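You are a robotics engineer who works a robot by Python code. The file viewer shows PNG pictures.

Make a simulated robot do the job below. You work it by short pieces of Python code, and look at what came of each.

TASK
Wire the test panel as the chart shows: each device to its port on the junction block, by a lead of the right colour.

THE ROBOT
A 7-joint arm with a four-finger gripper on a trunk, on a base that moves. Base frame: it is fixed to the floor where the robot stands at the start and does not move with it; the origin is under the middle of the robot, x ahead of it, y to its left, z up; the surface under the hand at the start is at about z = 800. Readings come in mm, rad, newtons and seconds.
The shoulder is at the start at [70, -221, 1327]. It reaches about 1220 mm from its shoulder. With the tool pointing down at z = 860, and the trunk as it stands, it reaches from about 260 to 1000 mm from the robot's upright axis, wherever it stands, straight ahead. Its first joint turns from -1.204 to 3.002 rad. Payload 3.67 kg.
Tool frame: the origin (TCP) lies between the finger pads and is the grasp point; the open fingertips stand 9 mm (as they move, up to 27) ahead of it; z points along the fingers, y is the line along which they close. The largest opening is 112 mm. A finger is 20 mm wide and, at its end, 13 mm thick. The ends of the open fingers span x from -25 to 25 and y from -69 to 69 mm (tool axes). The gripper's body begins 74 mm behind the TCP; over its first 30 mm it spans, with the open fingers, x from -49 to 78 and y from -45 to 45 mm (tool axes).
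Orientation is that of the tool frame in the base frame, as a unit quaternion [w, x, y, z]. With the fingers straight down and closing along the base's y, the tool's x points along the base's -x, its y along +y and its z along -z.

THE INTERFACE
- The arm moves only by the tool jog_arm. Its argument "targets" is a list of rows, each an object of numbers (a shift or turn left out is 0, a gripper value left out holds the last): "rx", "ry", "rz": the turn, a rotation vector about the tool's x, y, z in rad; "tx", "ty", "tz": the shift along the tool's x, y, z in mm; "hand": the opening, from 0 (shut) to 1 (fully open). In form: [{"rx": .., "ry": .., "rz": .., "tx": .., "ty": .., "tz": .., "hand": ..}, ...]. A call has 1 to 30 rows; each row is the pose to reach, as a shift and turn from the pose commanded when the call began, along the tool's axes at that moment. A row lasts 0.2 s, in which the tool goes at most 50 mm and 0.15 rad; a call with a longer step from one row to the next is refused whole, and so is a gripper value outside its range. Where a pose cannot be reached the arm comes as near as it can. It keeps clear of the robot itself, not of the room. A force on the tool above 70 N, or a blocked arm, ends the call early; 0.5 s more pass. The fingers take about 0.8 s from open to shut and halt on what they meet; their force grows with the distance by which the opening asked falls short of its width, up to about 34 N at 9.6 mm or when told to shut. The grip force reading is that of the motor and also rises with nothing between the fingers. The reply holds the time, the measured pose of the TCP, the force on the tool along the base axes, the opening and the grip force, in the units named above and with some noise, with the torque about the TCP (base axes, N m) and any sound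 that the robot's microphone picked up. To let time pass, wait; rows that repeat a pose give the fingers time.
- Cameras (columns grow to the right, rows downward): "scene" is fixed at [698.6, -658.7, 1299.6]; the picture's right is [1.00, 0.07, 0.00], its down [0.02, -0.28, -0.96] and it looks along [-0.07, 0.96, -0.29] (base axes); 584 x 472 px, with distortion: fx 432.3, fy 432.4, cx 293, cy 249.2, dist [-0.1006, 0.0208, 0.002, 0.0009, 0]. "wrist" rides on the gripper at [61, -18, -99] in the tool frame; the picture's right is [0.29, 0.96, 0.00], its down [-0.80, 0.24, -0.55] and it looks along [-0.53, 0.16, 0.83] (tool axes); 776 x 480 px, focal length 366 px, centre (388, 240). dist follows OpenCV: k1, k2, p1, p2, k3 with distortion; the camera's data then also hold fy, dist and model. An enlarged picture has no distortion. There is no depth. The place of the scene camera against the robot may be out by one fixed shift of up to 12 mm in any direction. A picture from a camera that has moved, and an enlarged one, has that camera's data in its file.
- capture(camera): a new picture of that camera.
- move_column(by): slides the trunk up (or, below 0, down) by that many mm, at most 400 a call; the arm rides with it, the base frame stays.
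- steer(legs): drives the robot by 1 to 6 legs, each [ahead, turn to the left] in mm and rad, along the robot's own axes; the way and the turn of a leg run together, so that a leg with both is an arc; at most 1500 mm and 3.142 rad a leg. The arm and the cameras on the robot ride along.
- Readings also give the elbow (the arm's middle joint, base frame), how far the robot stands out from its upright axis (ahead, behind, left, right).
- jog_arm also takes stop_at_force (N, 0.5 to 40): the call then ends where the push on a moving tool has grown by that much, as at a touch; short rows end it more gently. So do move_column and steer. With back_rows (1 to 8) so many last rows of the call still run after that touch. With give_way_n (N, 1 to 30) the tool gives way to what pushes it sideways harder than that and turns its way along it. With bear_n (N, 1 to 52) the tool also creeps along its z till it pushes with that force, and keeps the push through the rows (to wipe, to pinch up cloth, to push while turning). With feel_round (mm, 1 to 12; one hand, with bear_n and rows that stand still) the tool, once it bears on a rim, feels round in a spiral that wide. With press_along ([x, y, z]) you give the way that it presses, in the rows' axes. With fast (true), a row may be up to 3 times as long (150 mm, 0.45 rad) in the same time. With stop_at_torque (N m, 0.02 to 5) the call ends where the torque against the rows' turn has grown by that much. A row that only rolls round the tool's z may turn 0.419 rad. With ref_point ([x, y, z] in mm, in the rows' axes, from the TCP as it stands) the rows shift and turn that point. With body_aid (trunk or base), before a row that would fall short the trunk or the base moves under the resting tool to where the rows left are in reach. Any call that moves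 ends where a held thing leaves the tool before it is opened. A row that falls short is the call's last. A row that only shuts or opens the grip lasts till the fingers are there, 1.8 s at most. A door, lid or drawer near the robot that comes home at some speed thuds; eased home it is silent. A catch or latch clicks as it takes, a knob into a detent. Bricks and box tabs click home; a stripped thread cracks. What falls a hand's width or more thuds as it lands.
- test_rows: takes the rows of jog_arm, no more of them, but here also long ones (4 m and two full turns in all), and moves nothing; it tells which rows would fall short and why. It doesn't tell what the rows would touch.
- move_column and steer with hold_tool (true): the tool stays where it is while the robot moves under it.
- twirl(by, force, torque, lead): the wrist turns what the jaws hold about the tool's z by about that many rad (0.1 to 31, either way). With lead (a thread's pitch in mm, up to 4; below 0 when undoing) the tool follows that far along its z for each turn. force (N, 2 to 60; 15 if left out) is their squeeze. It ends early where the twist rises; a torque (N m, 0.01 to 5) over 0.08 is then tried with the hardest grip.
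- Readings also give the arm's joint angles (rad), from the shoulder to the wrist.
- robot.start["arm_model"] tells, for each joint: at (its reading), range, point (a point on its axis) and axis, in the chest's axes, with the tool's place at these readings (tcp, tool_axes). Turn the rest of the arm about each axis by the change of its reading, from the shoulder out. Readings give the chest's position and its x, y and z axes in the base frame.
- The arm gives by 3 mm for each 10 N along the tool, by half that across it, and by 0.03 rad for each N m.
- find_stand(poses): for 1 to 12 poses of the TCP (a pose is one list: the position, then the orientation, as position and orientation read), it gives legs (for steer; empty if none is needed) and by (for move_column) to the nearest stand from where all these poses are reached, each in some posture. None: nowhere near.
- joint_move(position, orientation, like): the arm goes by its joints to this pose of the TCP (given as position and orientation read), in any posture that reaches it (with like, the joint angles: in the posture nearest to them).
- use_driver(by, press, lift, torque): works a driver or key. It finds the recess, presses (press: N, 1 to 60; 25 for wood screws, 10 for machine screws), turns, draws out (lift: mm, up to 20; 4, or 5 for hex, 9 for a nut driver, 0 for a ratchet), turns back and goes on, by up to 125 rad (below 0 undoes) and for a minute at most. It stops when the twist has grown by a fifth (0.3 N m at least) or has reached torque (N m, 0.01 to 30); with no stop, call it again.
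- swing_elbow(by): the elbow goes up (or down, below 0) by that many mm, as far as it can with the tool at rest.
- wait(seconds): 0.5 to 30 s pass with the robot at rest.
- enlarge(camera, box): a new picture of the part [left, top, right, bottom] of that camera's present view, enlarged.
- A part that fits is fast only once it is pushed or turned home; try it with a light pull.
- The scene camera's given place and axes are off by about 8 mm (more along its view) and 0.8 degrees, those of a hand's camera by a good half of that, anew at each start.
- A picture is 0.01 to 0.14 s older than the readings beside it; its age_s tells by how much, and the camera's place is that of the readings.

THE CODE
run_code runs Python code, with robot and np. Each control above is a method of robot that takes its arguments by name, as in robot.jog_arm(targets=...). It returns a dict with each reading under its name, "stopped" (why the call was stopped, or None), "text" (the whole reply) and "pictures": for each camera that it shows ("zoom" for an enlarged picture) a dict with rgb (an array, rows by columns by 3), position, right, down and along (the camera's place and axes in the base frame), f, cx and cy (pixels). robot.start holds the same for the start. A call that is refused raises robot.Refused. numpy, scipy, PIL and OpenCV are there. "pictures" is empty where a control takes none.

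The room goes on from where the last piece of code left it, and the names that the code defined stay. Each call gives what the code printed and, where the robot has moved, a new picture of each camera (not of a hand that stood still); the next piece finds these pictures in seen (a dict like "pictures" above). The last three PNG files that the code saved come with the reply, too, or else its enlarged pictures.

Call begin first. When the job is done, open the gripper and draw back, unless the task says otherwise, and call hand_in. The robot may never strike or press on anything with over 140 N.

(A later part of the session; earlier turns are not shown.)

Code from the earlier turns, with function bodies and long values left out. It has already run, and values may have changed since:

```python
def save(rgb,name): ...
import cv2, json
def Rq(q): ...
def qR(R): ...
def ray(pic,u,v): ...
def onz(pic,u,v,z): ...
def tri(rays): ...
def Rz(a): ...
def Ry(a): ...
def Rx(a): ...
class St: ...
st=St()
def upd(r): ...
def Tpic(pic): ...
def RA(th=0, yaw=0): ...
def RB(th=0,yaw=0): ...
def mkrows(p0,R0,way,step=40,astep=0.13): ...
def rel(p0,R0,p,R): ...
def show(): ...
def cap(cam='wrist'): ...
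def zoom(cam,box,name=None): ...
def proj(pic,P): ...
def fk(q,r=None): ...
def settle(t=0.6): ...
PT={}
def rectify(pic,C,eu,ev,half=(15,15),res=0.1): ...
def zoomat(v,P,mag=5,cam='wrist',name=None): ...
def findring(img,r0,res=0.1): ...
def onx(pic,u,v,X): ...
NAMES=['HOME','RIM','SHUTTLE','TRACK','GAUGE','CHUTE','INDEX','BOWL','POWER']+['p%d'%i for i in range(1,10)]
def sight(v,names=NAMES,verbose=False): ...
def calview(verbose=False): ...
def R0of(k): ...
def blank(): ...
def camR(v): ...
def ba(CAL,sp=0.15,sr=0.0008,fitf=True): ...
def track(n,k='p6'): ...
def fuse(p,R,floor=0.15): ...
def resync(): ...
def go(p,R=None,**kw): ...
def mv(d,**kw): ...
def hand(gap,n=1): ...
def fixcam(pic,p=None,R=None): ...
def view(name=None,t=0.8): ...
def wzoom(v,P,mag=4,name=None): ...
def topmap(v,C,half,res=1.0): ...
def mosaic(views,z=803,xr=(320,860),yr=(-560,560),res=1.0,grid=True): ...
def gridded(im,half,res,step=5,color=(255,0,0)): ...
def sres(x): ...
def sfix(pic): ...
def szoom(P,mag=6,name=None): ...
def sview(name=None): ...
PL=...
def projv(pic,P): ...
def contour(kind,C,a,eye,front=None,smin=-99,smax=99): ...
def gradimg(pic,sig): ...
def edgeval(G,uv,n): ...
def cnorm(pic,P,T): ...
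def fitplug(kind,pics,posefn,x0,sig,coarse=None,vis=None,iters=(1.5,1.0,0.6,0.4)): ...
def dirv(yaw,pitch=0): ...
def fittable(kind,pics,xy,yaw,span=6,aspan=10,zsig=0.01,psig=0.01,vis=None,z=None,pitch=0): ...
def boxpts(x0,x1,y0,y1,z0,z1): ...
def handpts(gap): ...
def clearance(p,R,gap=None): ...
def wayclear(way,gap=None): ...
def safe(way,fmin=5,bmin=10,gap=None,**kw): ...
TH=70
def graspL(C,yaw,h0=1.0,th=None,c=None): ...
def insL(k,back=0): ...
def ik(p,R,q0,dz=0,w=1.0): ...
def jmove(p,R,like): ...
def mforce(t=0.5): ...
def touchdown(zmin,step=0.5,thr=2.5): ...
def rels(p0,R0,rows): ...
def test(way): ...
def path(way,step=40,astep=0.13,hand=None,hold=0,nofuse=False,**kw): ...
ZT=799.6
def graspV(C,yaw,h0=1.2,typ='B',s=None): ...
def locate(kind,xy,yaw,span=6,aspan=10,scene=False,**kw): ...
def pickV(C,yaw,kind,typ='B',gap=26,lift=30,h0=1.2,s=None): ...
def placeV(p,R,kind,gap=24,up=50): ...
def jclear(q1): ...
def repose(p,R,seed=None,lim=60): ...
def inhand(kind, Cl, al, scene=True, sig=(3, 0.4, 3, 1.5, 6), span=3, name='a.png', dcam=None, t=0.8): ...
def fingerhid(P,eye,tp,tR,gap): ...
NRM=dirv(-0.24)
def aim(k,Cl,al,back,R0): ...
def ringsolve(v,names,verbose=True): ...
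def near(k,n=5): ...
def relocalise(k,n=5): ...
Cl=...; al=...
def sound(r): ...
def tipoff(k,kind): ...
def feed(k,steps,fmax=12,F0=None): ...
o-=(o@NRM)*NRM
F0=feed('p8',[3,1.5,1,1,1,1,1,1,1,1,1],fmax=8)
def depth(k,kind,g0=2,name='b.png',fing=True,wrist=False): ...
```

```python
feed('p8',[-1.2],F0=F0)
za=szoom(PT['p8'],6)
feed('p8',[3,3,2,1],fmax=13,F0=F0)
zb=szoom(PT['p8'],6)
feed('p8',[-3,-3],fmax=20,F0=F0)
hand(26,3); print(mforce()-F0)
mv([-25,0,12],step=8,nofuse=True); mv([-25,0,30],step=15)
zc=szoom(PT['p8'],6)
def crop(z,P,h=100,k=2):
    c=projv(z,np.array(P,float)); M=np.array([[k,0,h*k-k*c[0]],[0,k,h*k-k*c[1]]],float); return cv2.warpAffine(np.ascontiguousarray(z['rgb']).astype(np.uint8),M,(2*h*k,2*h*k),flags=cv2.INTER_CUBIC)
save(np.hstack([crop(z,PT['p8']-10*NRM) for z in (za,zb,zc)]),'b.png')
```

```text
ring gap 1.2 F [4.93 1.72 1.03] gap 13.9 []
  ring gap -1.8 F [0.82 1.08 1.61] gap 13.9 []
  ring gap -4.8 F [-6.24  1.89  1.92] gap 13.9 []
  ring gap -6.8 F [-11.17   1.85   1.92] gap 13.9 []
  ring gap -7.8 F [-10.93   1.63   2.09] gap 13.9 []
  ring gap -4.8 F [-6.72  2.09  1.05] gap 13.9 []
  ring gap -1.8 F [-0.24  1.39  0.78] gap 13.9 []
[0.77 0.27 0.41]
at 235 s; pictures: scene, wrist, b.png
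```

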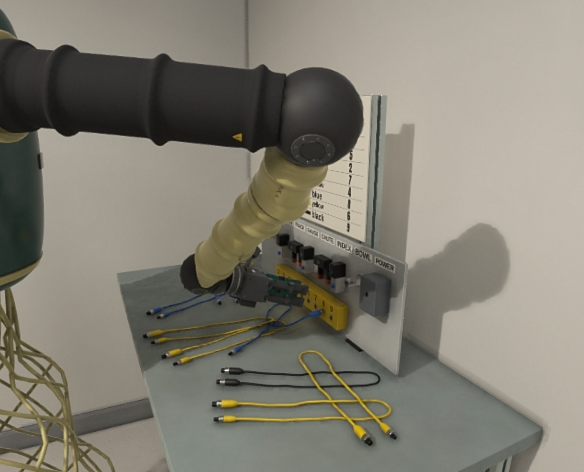

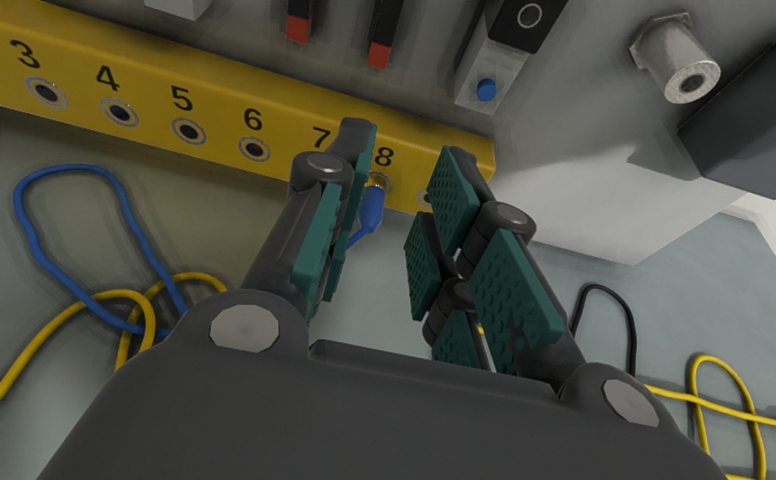

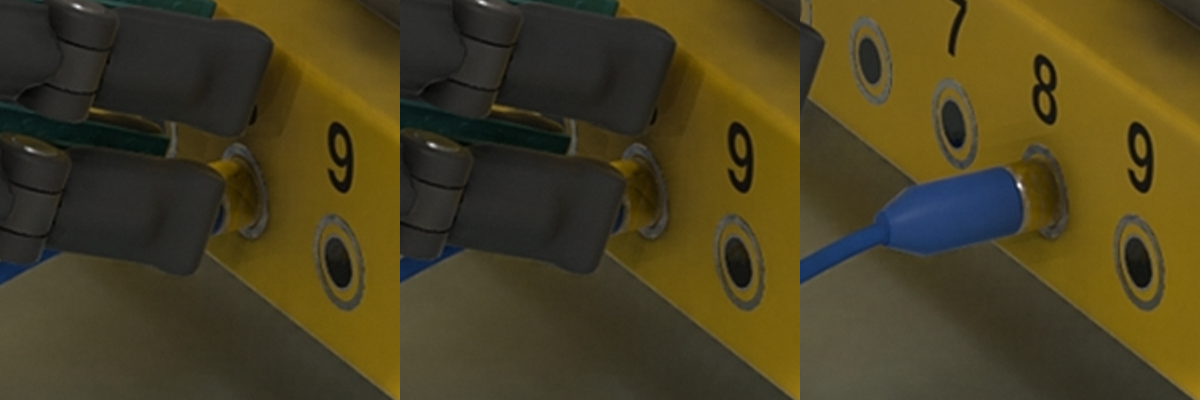

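```python
def depth(k,kind,name='b.png',fing=True,wrist=False,scene=True):
    pics=[szoom(PT[k]-12*NRM)] if scene else []
    if wrist:
        v=view(t=0); pics.append(wzoom(v,PT[k]-12*NRM,4))
    u=np.cross([0,0,1],NRM); w=np.array([0,0,1.])
    def pf(x):
        a=NRM+np.radians(x[3])*u+np.radians(x[4])*w; a/=np.linalg.norm(a); return PT[k]+x[1]*u+x[2]*w-x[0]*a,a
    def vis(j,P,S):
        m=S<-1
        return m&~fingerhid(P,pics[j]['position'],st.p,st.R,st.gap) if fing else m
    co=[np.array([a,0,0,0,0]) for a in np.arange(-1,6,0.5)]
    x,C,a,ims,sd=fitplug(kind,pics,pf,[0,0,0,0,0],[5,0.05,0.3,0.3,1.5],coarse=co,vis=vis)
    if name: save(np.hstack(ims),name)
    print(k,'true gap',x,'sd',sd); return x,ims
depth('p8','L')
p,R=graspV((497,-163),-205,s=2)
if safe([([620,-100,960],RA(30,0)),([560,-140,950],RA(0,0)),(p+[0,0,70],R)],gap=70): C,yaw=locate('L',(497,-163),-205,span=8,aspan=13); show()
```

```text
p8 true gap [-0.28 -0.   -0.2   0.07  1.19] sd [0.15 0.05 0.14 0.31 0.42]
plug [ 496.55 -153.99 -209.67  806.9     0.  ] sd [0.06 0.06 0.18 0.01 0.01]
p [ 498.2  -164.89  896.5 ] z [-0. -0. -1.] x [ 0.91 -0.42 -0.  ] F [-0.04 -0.67 -1.  ] gap 69.6 gf 0.0 q [1.73 0.75 0.79 2.26 1.2  0.99 2.02] t 239.7
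at 240 s; pictures: scene, wrist, b.png, a.png
```

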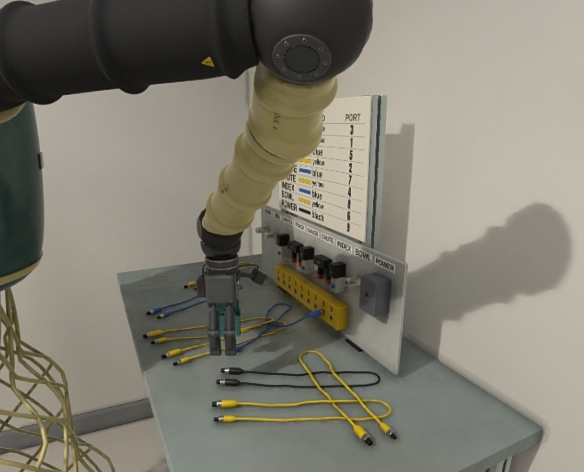

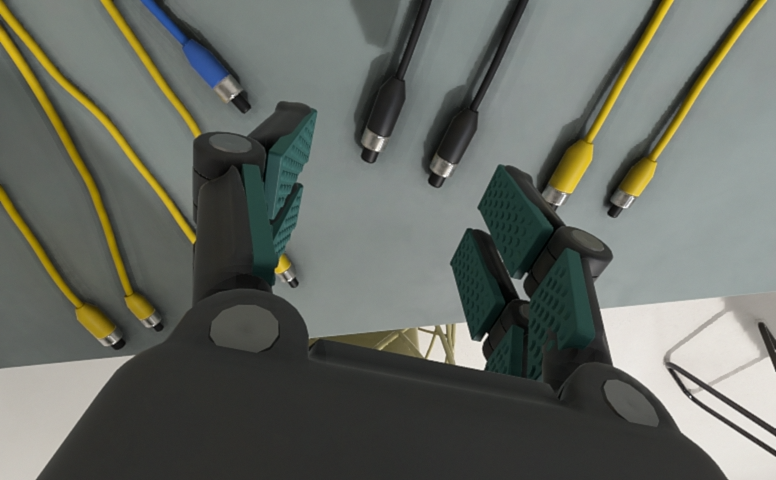

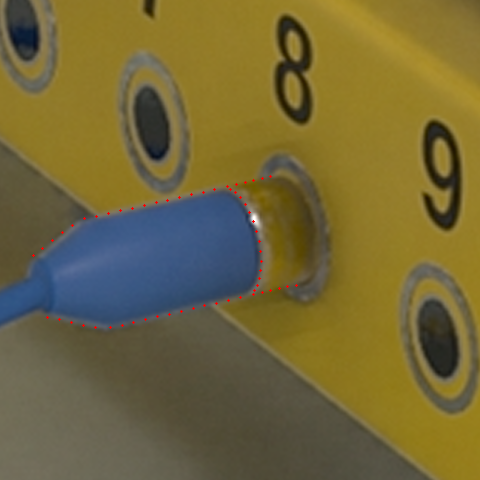

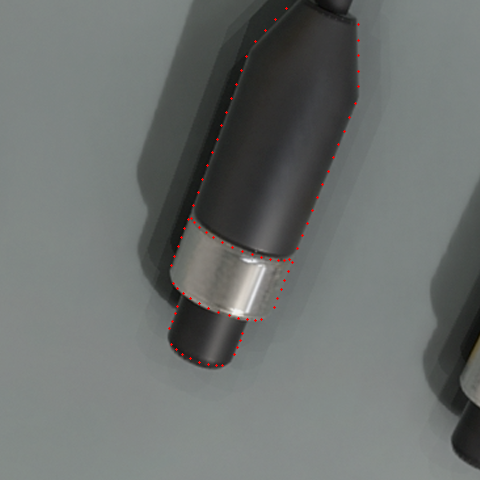

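```python
p,R=graspV(C,yaw,s=2,typ='A')
safe([(st.cp,RB(0,-120)),(p+[0,0,60],R)],gap=24)
if pickV(C,yaw,'L',typ='A',gap=24,s=2,lift=30):
    ps,Rs=graspV((662,-122),0,s=2,typ='A')
    ok=safe([([520,-135,890],RA(0,90)),([570,-120,890],RA(0,20)),(ps+[-40,0,40],Rs),(ps+[0,0,25],Rs)],step=20); show()
z=szoom([600,-150,810],2.5,'b.png')
```

```text
down F [0.16 0.13 0.  ] [ 0.35 -0.04 -0.12]
gap 14.2 gf 34.1 F [-0.2  -0.14 -0.2 ]
lifted gap 14.2 F [ 0.08 -0.31 -0.03]
p [ 660.41 -121.14  854.4 ] z [ 0.  0. -1.] x [1. 0. 0.] F [-1.26  0.61 -0.1 ] gap 14.2 gf 33.7 q [1.72 0.5  0.75 1.85 1.49 0.82 1.32] t 258.4
at 258 s; pictures: scene, wrist, b.png
```

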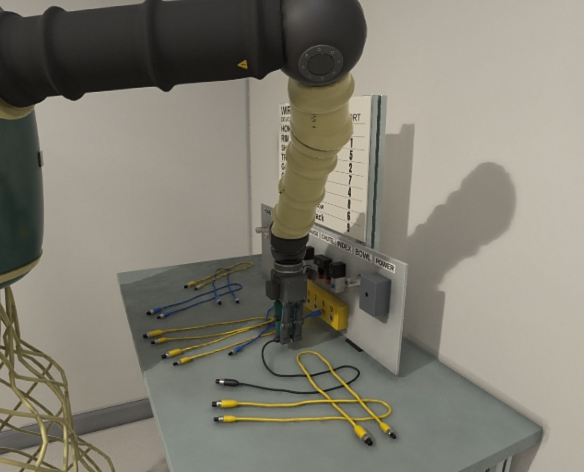

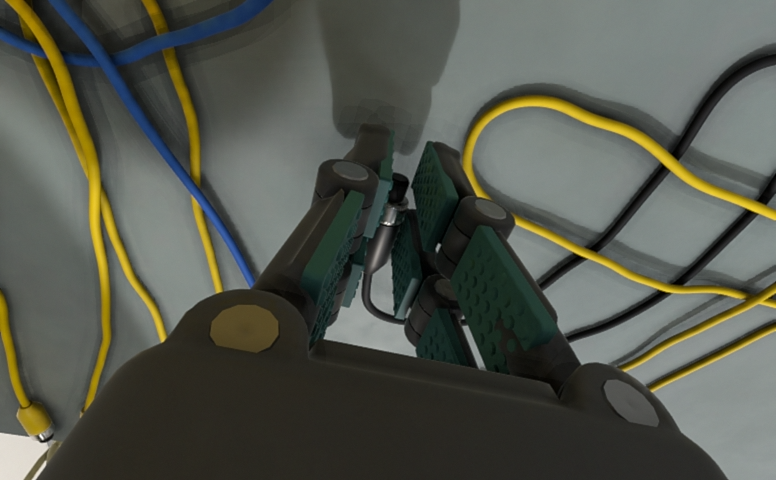

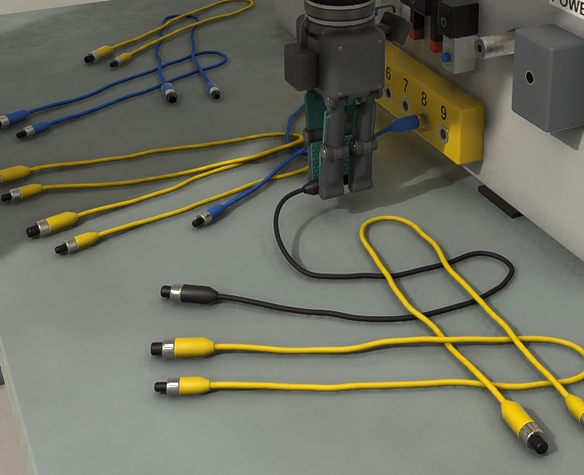

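```python
def hoverL(xy,yaw0=0,span=6,aspan=20,gap=50):
    pg,Rg=graspL(xy,yaw0)
    if not safe([(pg+[0,0,60]-10*dirv(yaw0),Rg)],gap=gap): return None
    return locate('L',xy,yaw0,span=span,aspan=aspan)
def pickL(C,yaw,gap=26,h0=1.3):
    global Cl,al
    pg,Rg=graspL(C,yaw,h0=h0)
    if not safe([(pg+[0,0,30],Rg)],gap=gap,hold=2): return False
    settle(0.5); go(pg+[0,0,12],Rg,step=10,nofuse=True); F0=mforce(); go(pg+[0,0,3],Rg,step=3,nofuse=True); F=mforce()-F0
    if F[2]>5: print('pressing on something',F); return False
    go(pg,Rg,step=1.5,nofuse=True); F=mforce()-F0; print('down',F)
    if F[2]>6: print('pressing on something',F); return False
    hand(0); print('closed',mforce()-F0,st.gap,st.r['grasp_force'])
    Cl=st.cR.T@(C-st.cp); al=st.cR.T@dirv(yaw)
    mv([0,0,30],step=8); print('lifted',mforce()-F0,st.gap)
    return 12.5<st.gap<15.5
placeV(ps,Rs,'L',gap=26,up=70)
C,yaw=hoverL((662,-122))
if abs(yaw)<25: print(pickL(C,yaw))
```

```text
place F [ 0.01  0.16 -0.31] [-0.18 -0.15 -0.06]
plug [ 660.46 -128.29    3.23  806.9     0.  ] sd [0.4  0.39 1.09 0.01 0.01]
pressing on something [ 0.09 -3.2  19.97]
False
at 272 s; pictures: scene, wrist, a.png
```

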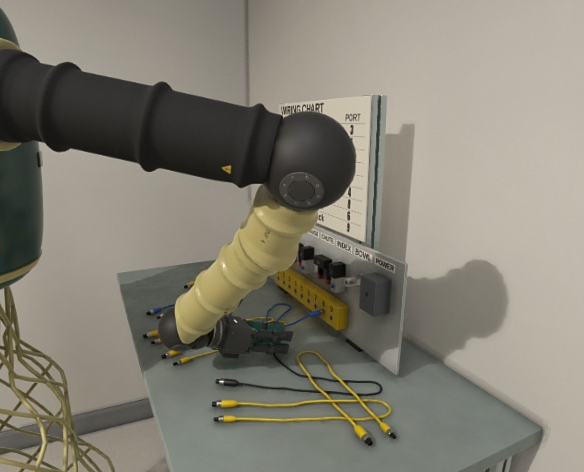

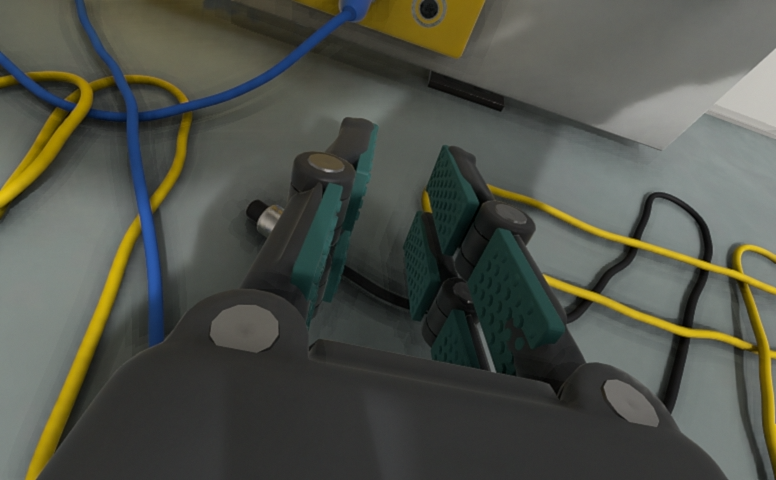

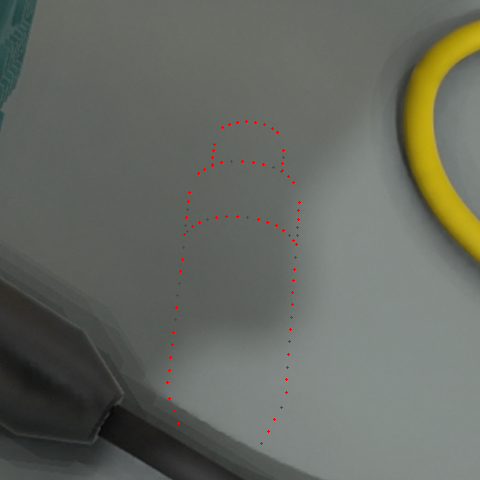

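```python
mv([0,0,70],step=15); hand(70,3)
def locate(kind,xy,yaw,span=6,aspan=10,scene=False,name='a.png',**kw):
    v=view(); st.lastv=v; C0=np.array([xy[0],xy[1],ZT+7])-12*dirv(yaw)
    dist=np.linalg.norm(C0-v['position']); z=wzoom(v,C0,mag=float(np.clip(dist/(60+2*span),1.5,5))); pics=[z]
    if scene: pics.append(szoom(C0))
    vis=lambda j,P,S: ~fingerhid(P,pics[j]['position'],st.cp,st.cR,st.gap)
    x,C,a,ims,sd=fittable(kind,pics,xy,yaw,span,aspan,vis=vis,**kw); save(np.hstack(ims),name)
    st.good=bool(max(sd[:2])<0.1 and sd[2]<0.33); print('plug',x,'sd',sd,'GOOD' if st.good else 'POOR FIT')
    return C,x[2]
v=view(); save(mosaic([v],z=806,xr=(540,780),yr=(-250,20),res=0.4),'b.png')
```

```text
at 275 s; pictures: scene, wrist, b.png
```

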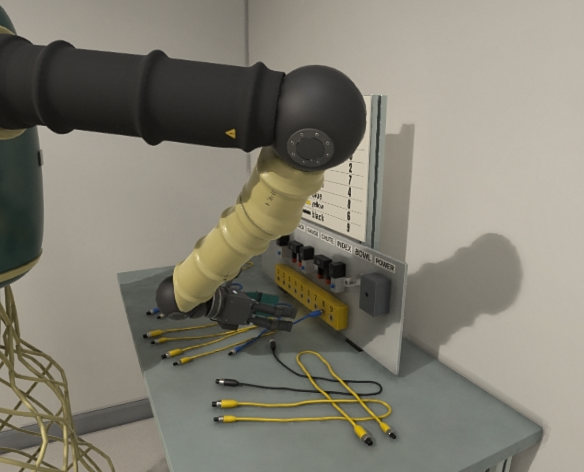

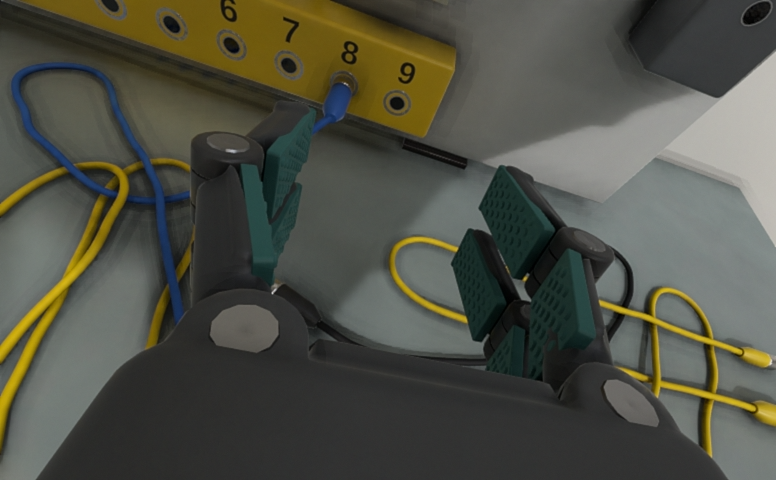

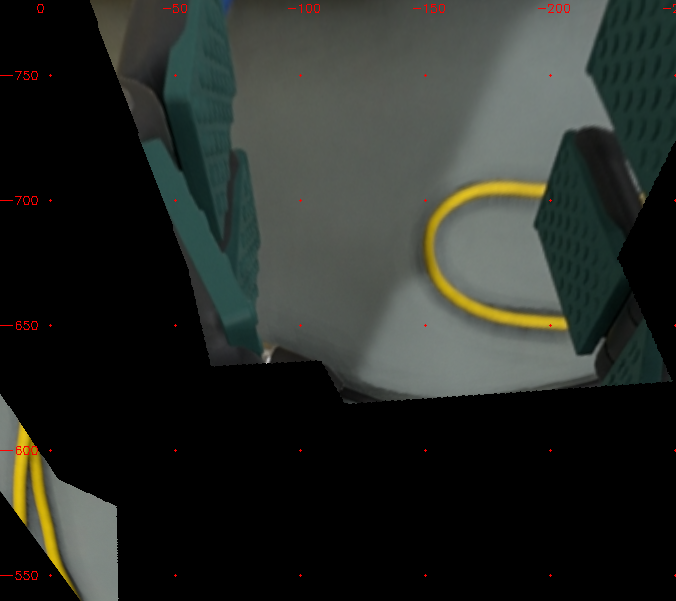

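```python
res=hoverL((640,-82),68,span=8,aspan=17,gap=60); show()
```

```text
plug [637.74 -80.59  68.53 806.9    0.  ] sd [0.06 0.07 0.19 0.01 0.01] GOOD
p [ 622.55 -124.91  893.  ] z [ 0.36  0.87 -0.34] x [0.12 0.32 0.94] F [ 0.36  0.02 -0.1 ] gap 60.4 gf 0.1 q [ 1.76  0.59  0.28  1.95 -1.57  0.82  2.94] t 278.1
at 278 s; pictures: scene, wrist, a.png
```

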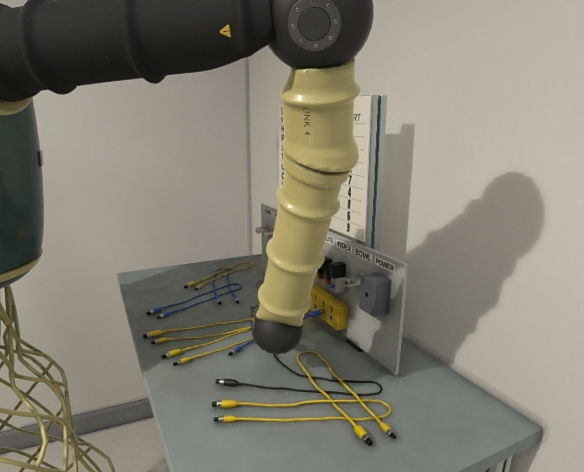

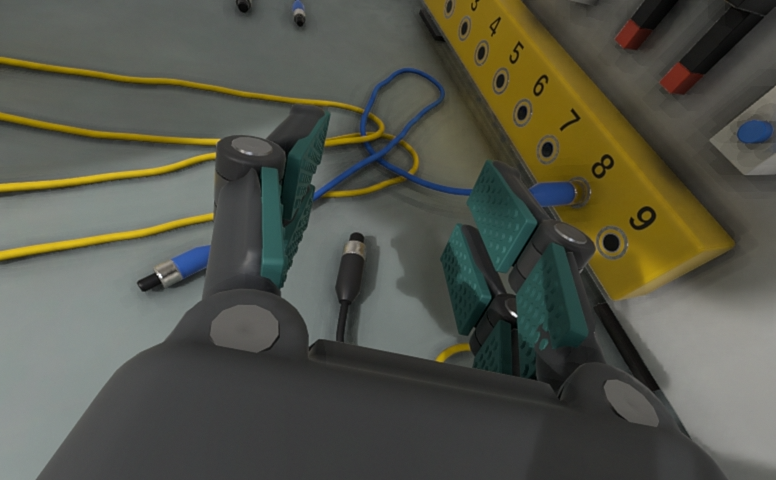

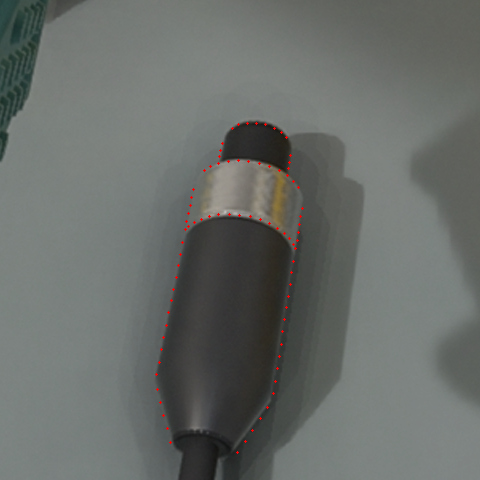

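```python
def reach(way):
    t=test(way); ok='every row is in reach' in t['text']
    if not ok: print('NOT REACHABLE',t['text'])
    return ok
def align(k,kind,R0,via=(),scene=True,sig=(2,0.5,2,1,3),span=2,n=6):
    global Cl,al
    al0=al.copy(); al0[1]=0; al0/=np.linalg.norm(al0); Cl=Cl.copy(); Cl[1]=-0.3
    p,R=aim(k,Cl,al0,PL[kind]['ln']+6,R0)
    if not safe(list(via)+[(p-30*NRM,R),(p,R)],step=20): return False
    relocalise(k,n); Cl,al=inhand(kind,Cl,al0,sig=sig,span=span,t=0,scene=scene)
    print('Cl',Cl,'al',al,'tip off',tipoff(k,kind),'axis',(st.cR@al).round(3)); return True
C,yaw=res
if reach([graspL(C,yaw)]) and pickL(C,yaw):
    align('p9','L',RA(TH,-0.24),via=[([640,-125,886],RA(TH,30))])
```

```text
down [ 0.54 -0.24  0.42]
closed [-0.22  0.15  1.62] 14.3 33.2
lifted [ 0.31 -0.4  -0.07] 14.3
  ring p7 [ 0.33 -0.24] 5.13 0.07 True
  ring p6 [ 0.27 -0.33] 5.13 0.07 True
  pose corr [ 0.18  0.39 -0.4  -0.36  0.04  0.16] sd [0.41 0.22 0.39 1.41 1.5  1.4 ] n 2
inhand d(along,left,up,yaw,pitch) [-0.05 -0.49 -0.21 -0.17  1.09] sd [0.12 0.08 0.11 0.26 0.75]
Cl [-12.56   0.19  43.93] al [0.36 0.   0.93] tip off [-5.96 -0.21 -0.65] axis [ 1.   -0.01  0.02]
at 290 s; pictures: scene, wrist, a.png
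```

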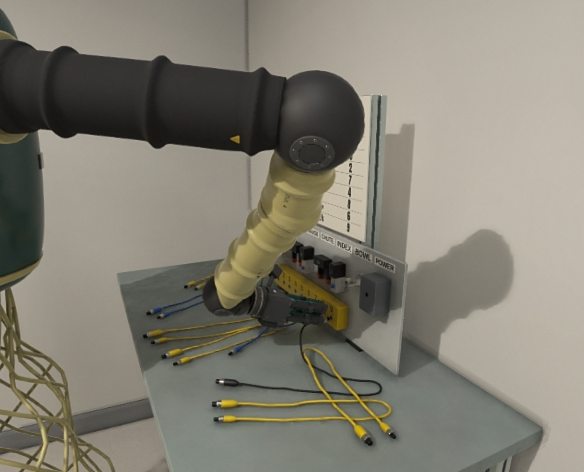

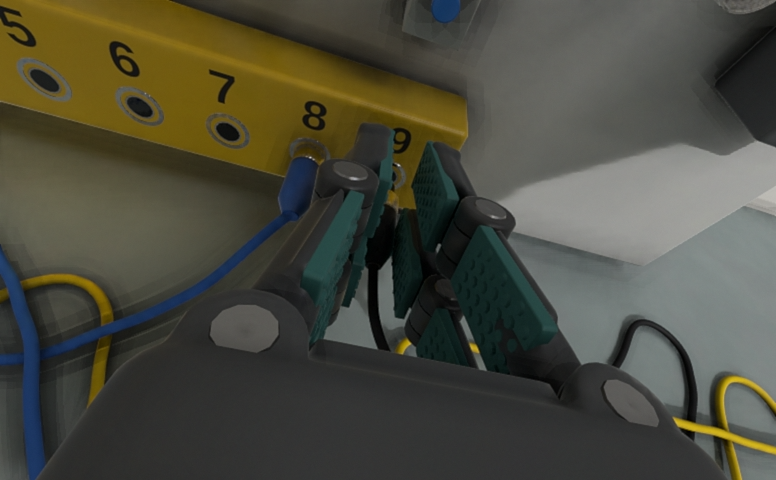

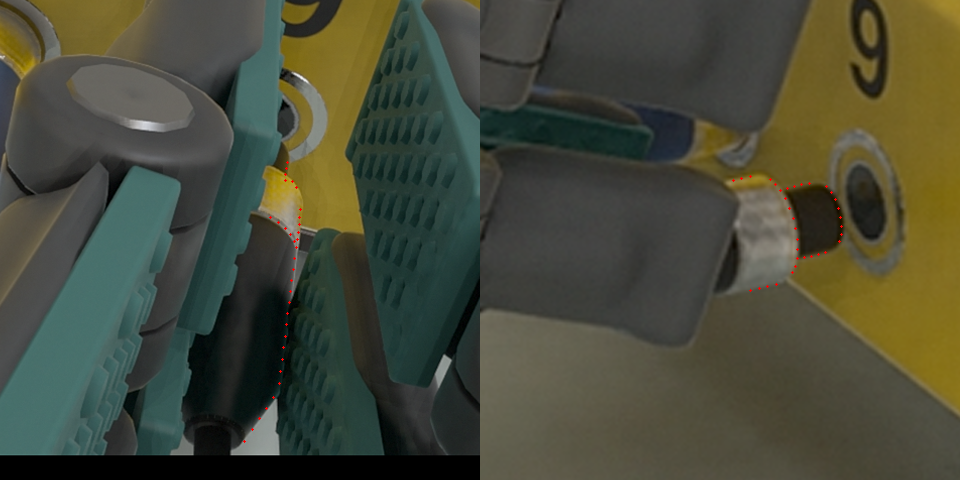

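```python
def rgap(k): return (PT[k]-st.cp-st.cR@Cl)@NRM
def push(k,kind,fmax=20,gmin=-11,correct=True,F0=None):
    if correct:
        o=tipoff(k,kind); o-=(o@NRM)*NRM; mv(-o,nofuse=True)
    if F0 is None: st.F0=mforce(1.0)
    log=[]; snapped=False
    def step(d):
        r=mv(NRM*d,nofuse=True,step=2.5); s=sound(r); F=mforce(0.5)-st.F0; s+=sound(st.r)
        log.append('%.1f:(%.1f,%.1f,%.1f)%s'%(rgap(k),*F,s if s else '')); return F,s,r['stopped']
    if rgap(k)>9.6: step(rgap(k)-9.5)
    while rgap(k)>gmin:
        F,s,stp=step(1.5)
        if any('snap' in x or 'click' in x for x in s): snapped=True; break
        if stp or -F[0]>fmax or np.hypot(F[1],F[2])>9 or (rgap(k)>3 and -F[0]>9): break
    if snapped:
        F,s,stp=step(1.5)
        for i in range(10):
            F,s,stp=step(-float(np.clip((4.5-F[0])/2.8,0.6,3)))
            if F[0]>3.5 or rgap(k)>4: break
        st.pull=F[0]
        for i in range(6):
            F,s,stp=step(float(np.clip((F[0]+7)/2.5,0.8,3)))
            if F[0]<-5.5: break
        step(-1.5)
    print(' '.join(log)); print('SNAPPED, pull %.1f'%st.pull if snapped else 'NO SNAP'); return snapped
def letgoL(k,gap=24):
    hand(gap,3); settle(0.5); mv([-25,0,12],step=8,nofuse=True); mv([-25,0,35],step=15); depth(k,'L')
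if push('p9','L'): letgoL('p9')
```

```text
9.5:(-0.3,0.0,-0.2) 8.0:(-0.4,1.4,0.4) 6.5:(-1.3,0.7,-2.2) 5.0:(-3.1,-0.4,-2.1) 3.5:(-5.0,-0.1,-0.0) 2.0:(-5.8,0.7,0.6) 0.5:(-7.8,-0.7,0.6) -1.0:(-9.7,-0.8,0.8) -2.5:(-11.5,0.7,0.4) -4.0:(-9.0,-0.5,0.1)['heard: snap'] -5.5:(-9.3,0.5,-1.8) -2.5:(-4.8,-0.0,0.3) 0.5:(1.1,0.8,-3.0) 1.7:(3.7,2.2,-3.1) -1.3:(-0.8,1.7,-2.2) -3.8:(-5.5,1.4,-2.7) -2.3:(-4.2,0.3,-2.7)
SNAPPED, pull 3.7
p9 true gap [-0.27  0.   -0.01  0.06 -0.82] sd [0.16 0.05 0.14 0.31 0.46]
at 312 s; pictures: scene, wrist, b.png
```

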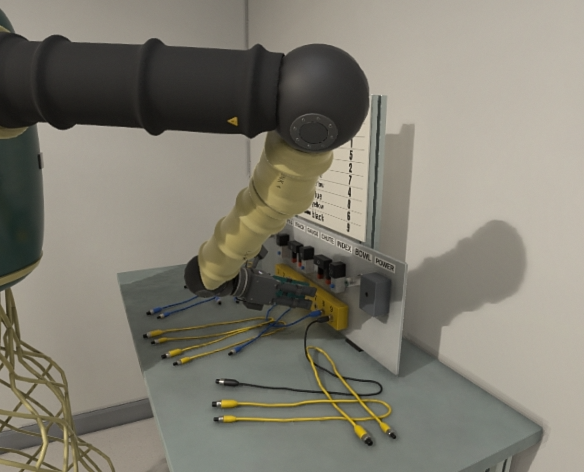

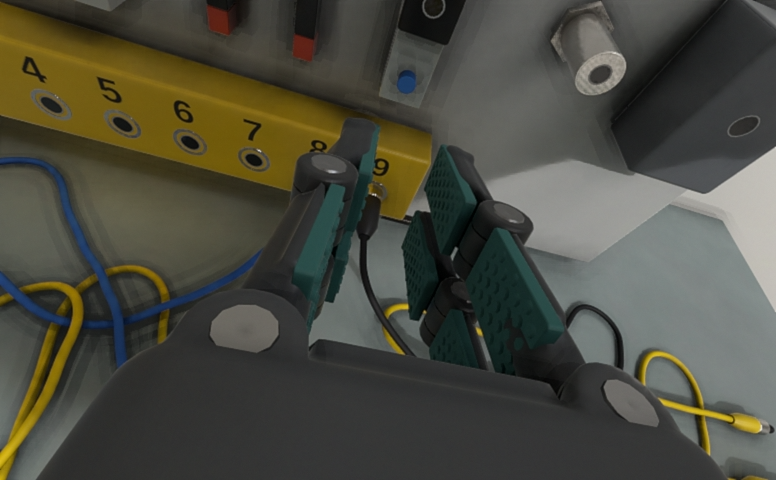

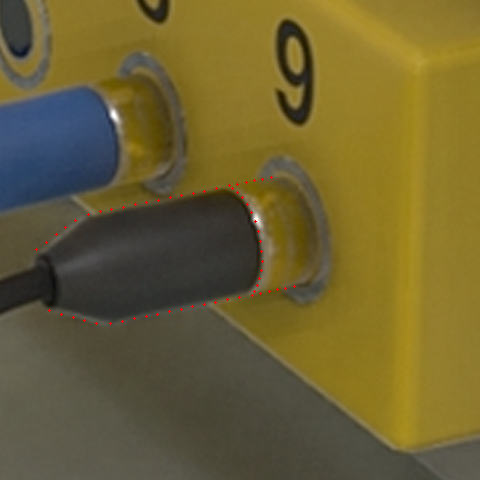

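```python
pg,Rg=graspL((642,-464),-90); pi,Ri=insL('p6',40)
way=[([640,-200,980],RA(60,-20)),([640,-400,960],RA(60,-80)),(pg+[0,10,60],Rg),(pg,Rg),(pg+[0,0,100],Rg),([620,-250,960],RA(TH,-30)),([620,-11,940],Ri),(pi,Ri)]
print(wayclear(way[:3],60),test(way)['text'])
if reach(way) and safe(way[:2]): res=hoverL((642,-464),-90,span=10,aspan=17,gap=60); show()
```

```text
[43.81 63.  ] every row is in reach
plug [ 639.62 -459.46  -93.32  806.9     0.  ] sd [0.06 0.06 0.19 0.01 0.01] GOOD
p [ 643.28 -416.2   893.  ] z [-0.   -0.94 -0.34] x [ 0.   -0.34  0.94] F [-0.5  -0.06  0.8 ] gap 59.7 gf 0.0 q [1.48 0.68 0.86 1.76 0.93 2.02 2.85] t 317.3
at 317 s; pictures: scene, wrist, a.png
```

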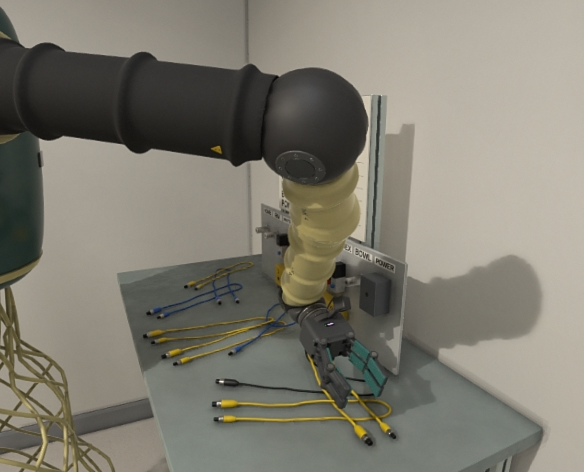

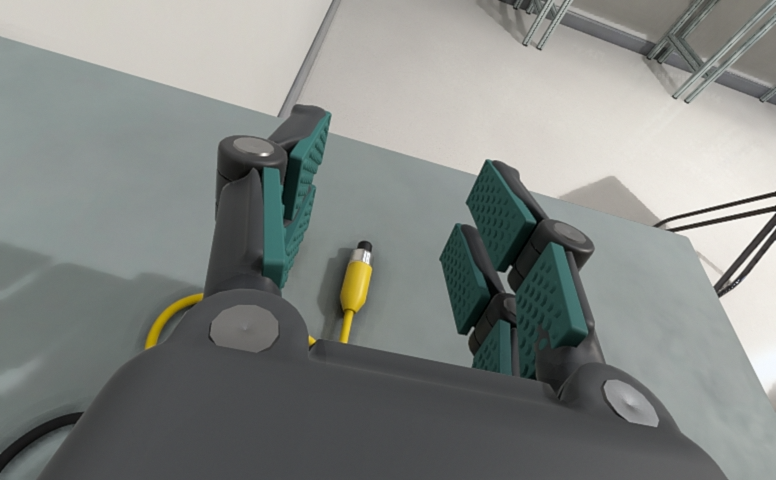

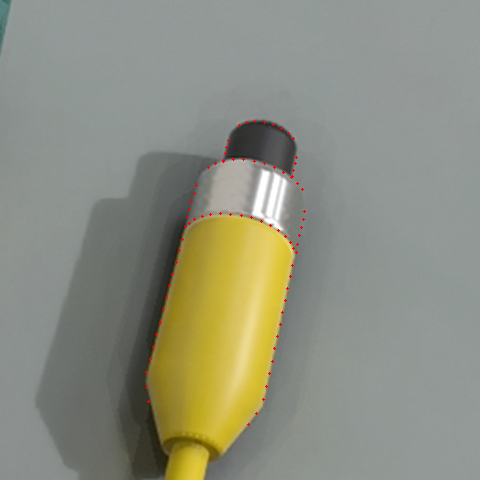

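```python
C,yaw=res
if reach([graspL(C,yaw)]) and pickL(C,yaw):
    safe([(st.cp+[0,0,70],None),([610,-330,980],RA(TH,-30)),([620,-150,990],RA(TH,0)),([640,-11,950],RA(TH,0))],step=25,astep=0.1); show()
z=szoom([650,-200,850],2.2,'b.png')
```

```text
down [ 0.09 -0.19 -0.05]
closed [0.02 0.43 0.18] 13.6 33.8
lifted [ 0.12  0.38 -0.49] 13.6
p [639.48 -10.79 950.6 ] z [ 0.94  0.   -0.34] x [ 0.34 -0.    0.94] F [-0.38 -1.05  0.  ] gap 13.9 gf 33.8 q [1.71 0.14 0.59 2.17 0.16 1.69 2.58] t 332.3
at 332 s; pictures: scene, wrist, b.png
```

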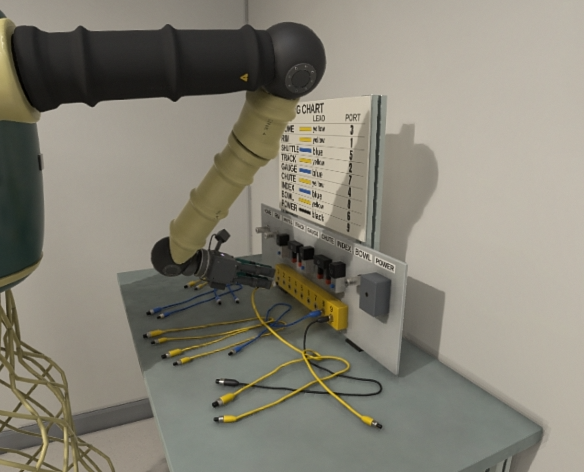

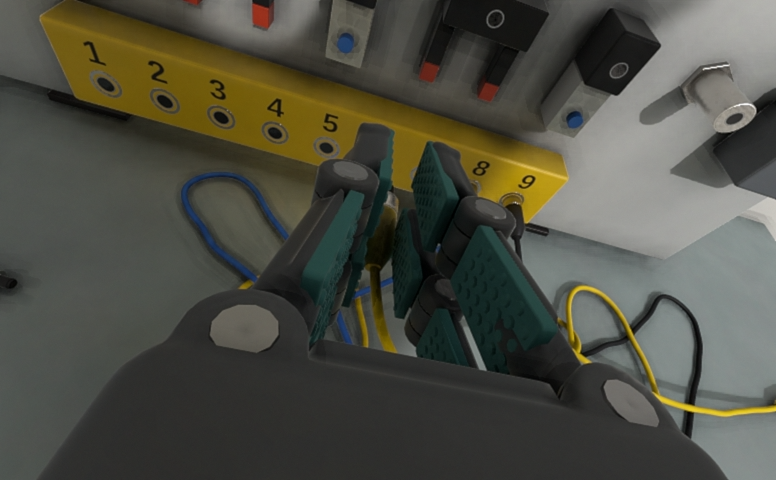

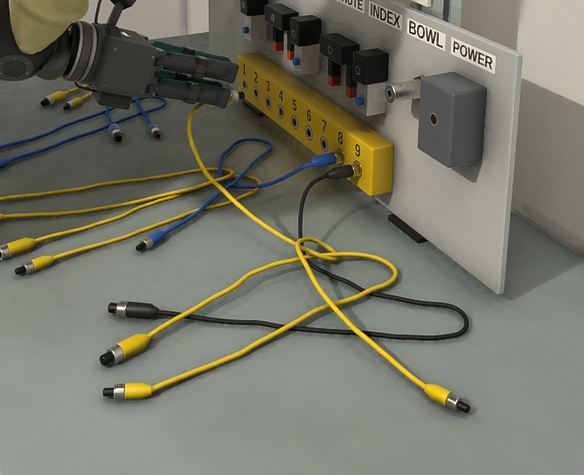

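```python
align('p6','L',RA(TH,-0.24))
z=szoom([680,-190,810],6,'b.png')
```

```text
ring p4 [-0.06  0.7 ] 5.14 0.06 True
  ring p9 [-1.05 -4.05] 5.07 0.43 False
  pose corr [ 0.33  0.07  0.38  0.07 -0.06 -0.05] sd [0.72 0.32 0.68 1.49 1.5  1.49] n 1
inhand d(along,left,up,yaw,pitch) [-1.71 -0.47 -0.01  1.54 -2.16] sd [0.12 0.08 0.11 0.31 0.71]
Cl [-12.94   0.17  42.31] al [ 0.31 -0.03  0.95] tip off [-7.47 -0.09  0.26] axis [ 1.    0.02 -0.04]
at 335 s; pictures: scene, wrist, a.png, b.png
```

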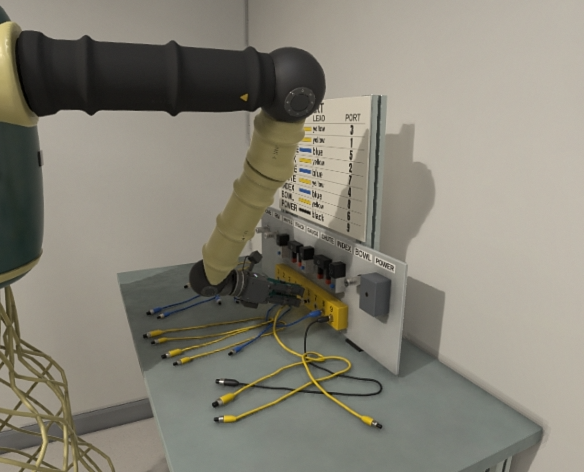

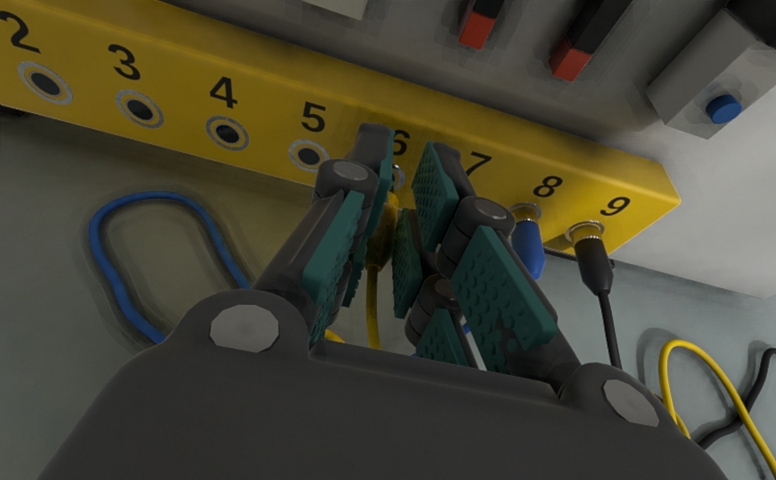

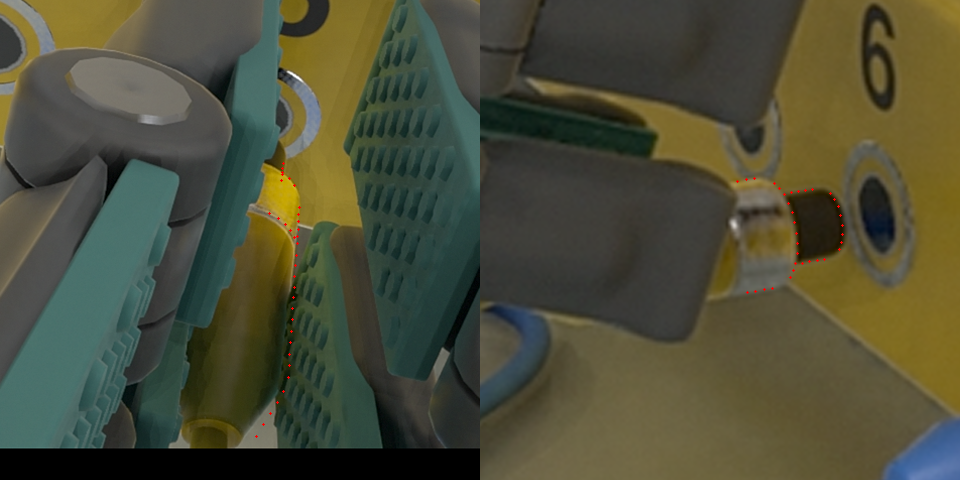

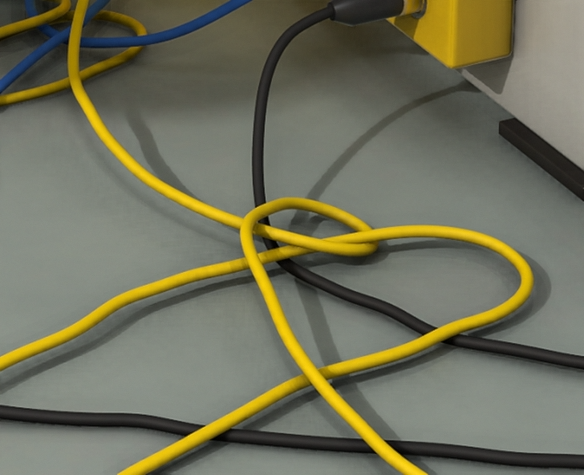

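```python
USED={'p8','p9'}
def near(k,n=5): return sorted([j for j in NAMES if j not in USED],key=lambda j:np.linalg.norm(PT[j]-PT[k]))[:n]
if push('p6','L'): letgoL('p6'); USED.add('p6')
```

```text
9.5:(0.1,-0.0,0.1) 8.0:(-1.0,0.6,-1.3) 6.5:(-2.5,1.4,-0.0) 5.0:(-3.6,1.4,-2.9) 3.5:(-5.6,0.5,-0.4) 2.0:(-7.2,1.1,-0.5) 0.5:(-9.3,0.5,0.2) -1.0:(-9.8,0.1,0.1) -2.5:(-12.2,1.0,0.2) -4.0:(-9.0,0.3,-0.4)['heard: snap'] -5.5:(-9.8,0.3,-0.2) -2.5:(-5.1,0.2,-0.2) 0.5:(2.4,2.2,-0.6) 1.2:(2.0,2.5,0.1) 2.1:(4.1,1.5,0.2) -0.9:(0.3,1.2,0.9) -3.8:(-6.9,0.9,1.1) -2.3:(-2.6,1.9,0.5)
SNAPPED, pull 4.1
p6 true gap [ 0.11  0.    0.08  0.03 -0.47] sd [0.15 0.05 0.15 0.3  0.43]
at 358 s; pictures: scene, wrist, b.png
```

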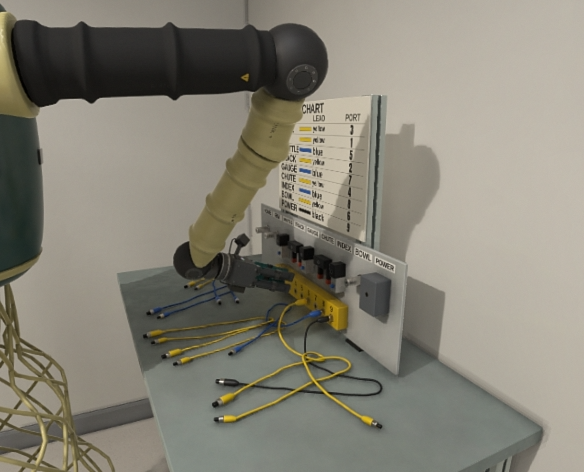

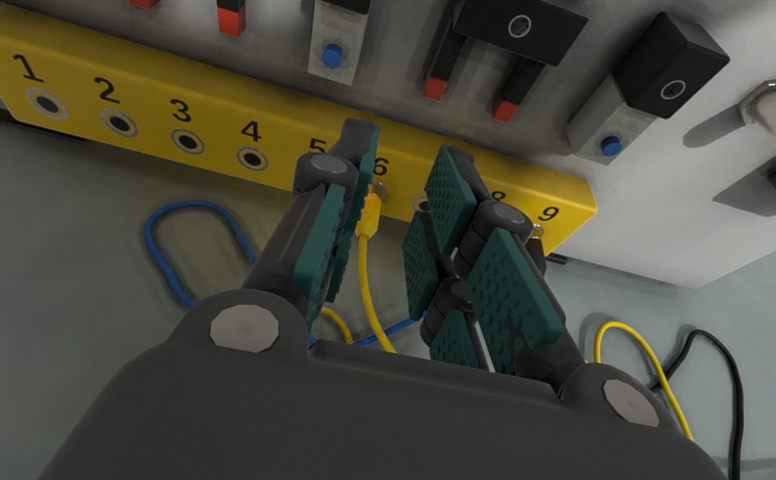

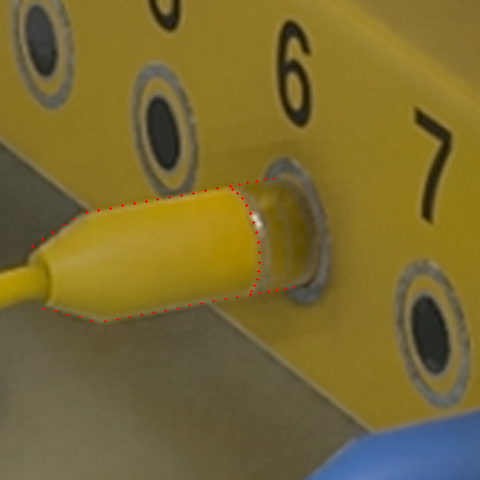

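```python
def survey(pts,th=25,gap=112):
    out=[]
    for p in pts:
        if safe([(p,RA(th))],gap=gap,fmin=30,bmin=30): out.append(view())
    return out
TV=survey([[600,-50,1000],[640,-200,1000]])
z=wzoom(TV[-1],[670,-190,808],3,'b.png')
TV+=survey([[600,-380,1020],[520,-250,980]])
TV+=survey([[500,0,1000],[520,250,1020],[640,380,1020],[640,120,1000]])
save(mosaic(TV),'a.png')
```

```text
at 380 s; pictures: scene, wrist, b.png, a.png
```

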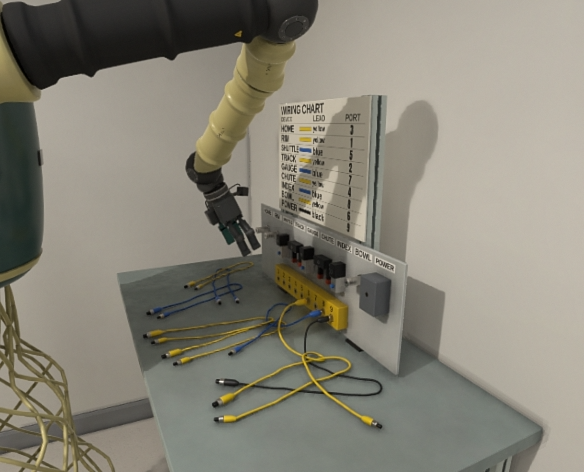

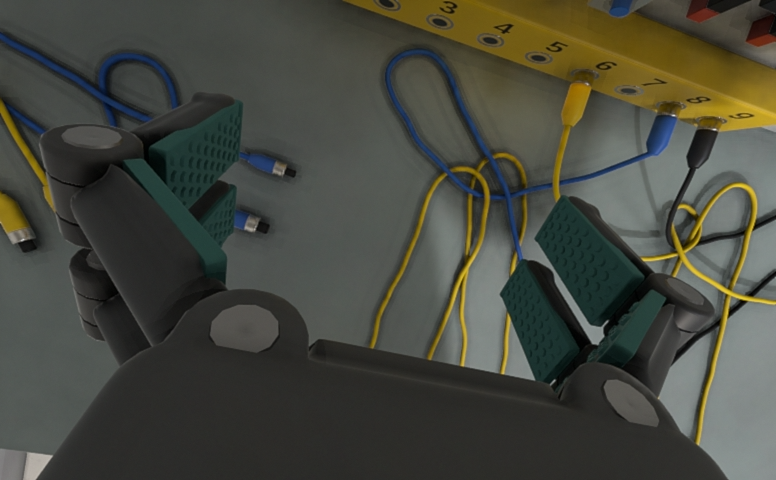

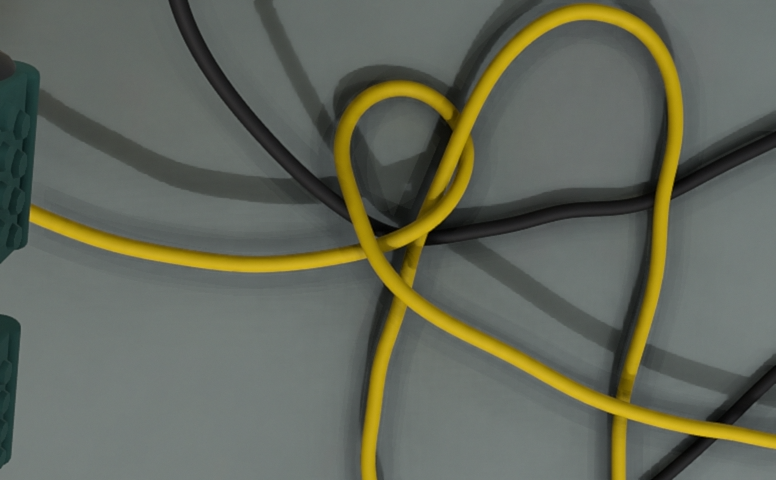

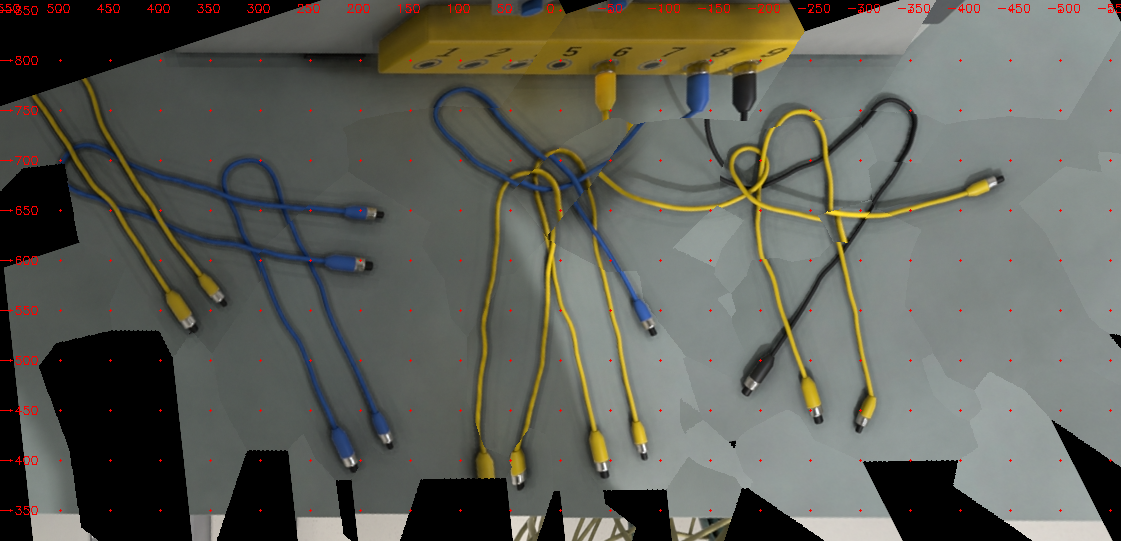

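```python
pg,Rg=graspL((447,-256),195); pi,Ri=insL('p4',40)
def swing(p0,p1,y0,y1,thmid=35,n=6):
    out=[]
    for t in np.linspace(0,1,n+1):
        y=y0+(y1-y0)*t; out.append((np.array(p0)+(np.array(p1)-np.array(p0))*t,RA(TH-(TH-thmid)*np.sin(np.pi*t),y)))
    return out
for thm in (35,25,45):
    w1=[([580,-50,1000],RA(TH,0))]+swing([580,-50,1000],[480,-230,980],0,195,thm)+[(pg+[0,0,60],Rg),(pg,Rg)]
    print(thm,wayclear(w1[:-1],60),test(w1)['text'])
```

```text
35 [61.   19.99] every row is in reach
25 [61.   19.99] every row is in reach
45 [61.   19.99] every row is in reach
at 380 s; pictures: scene, wrist
```

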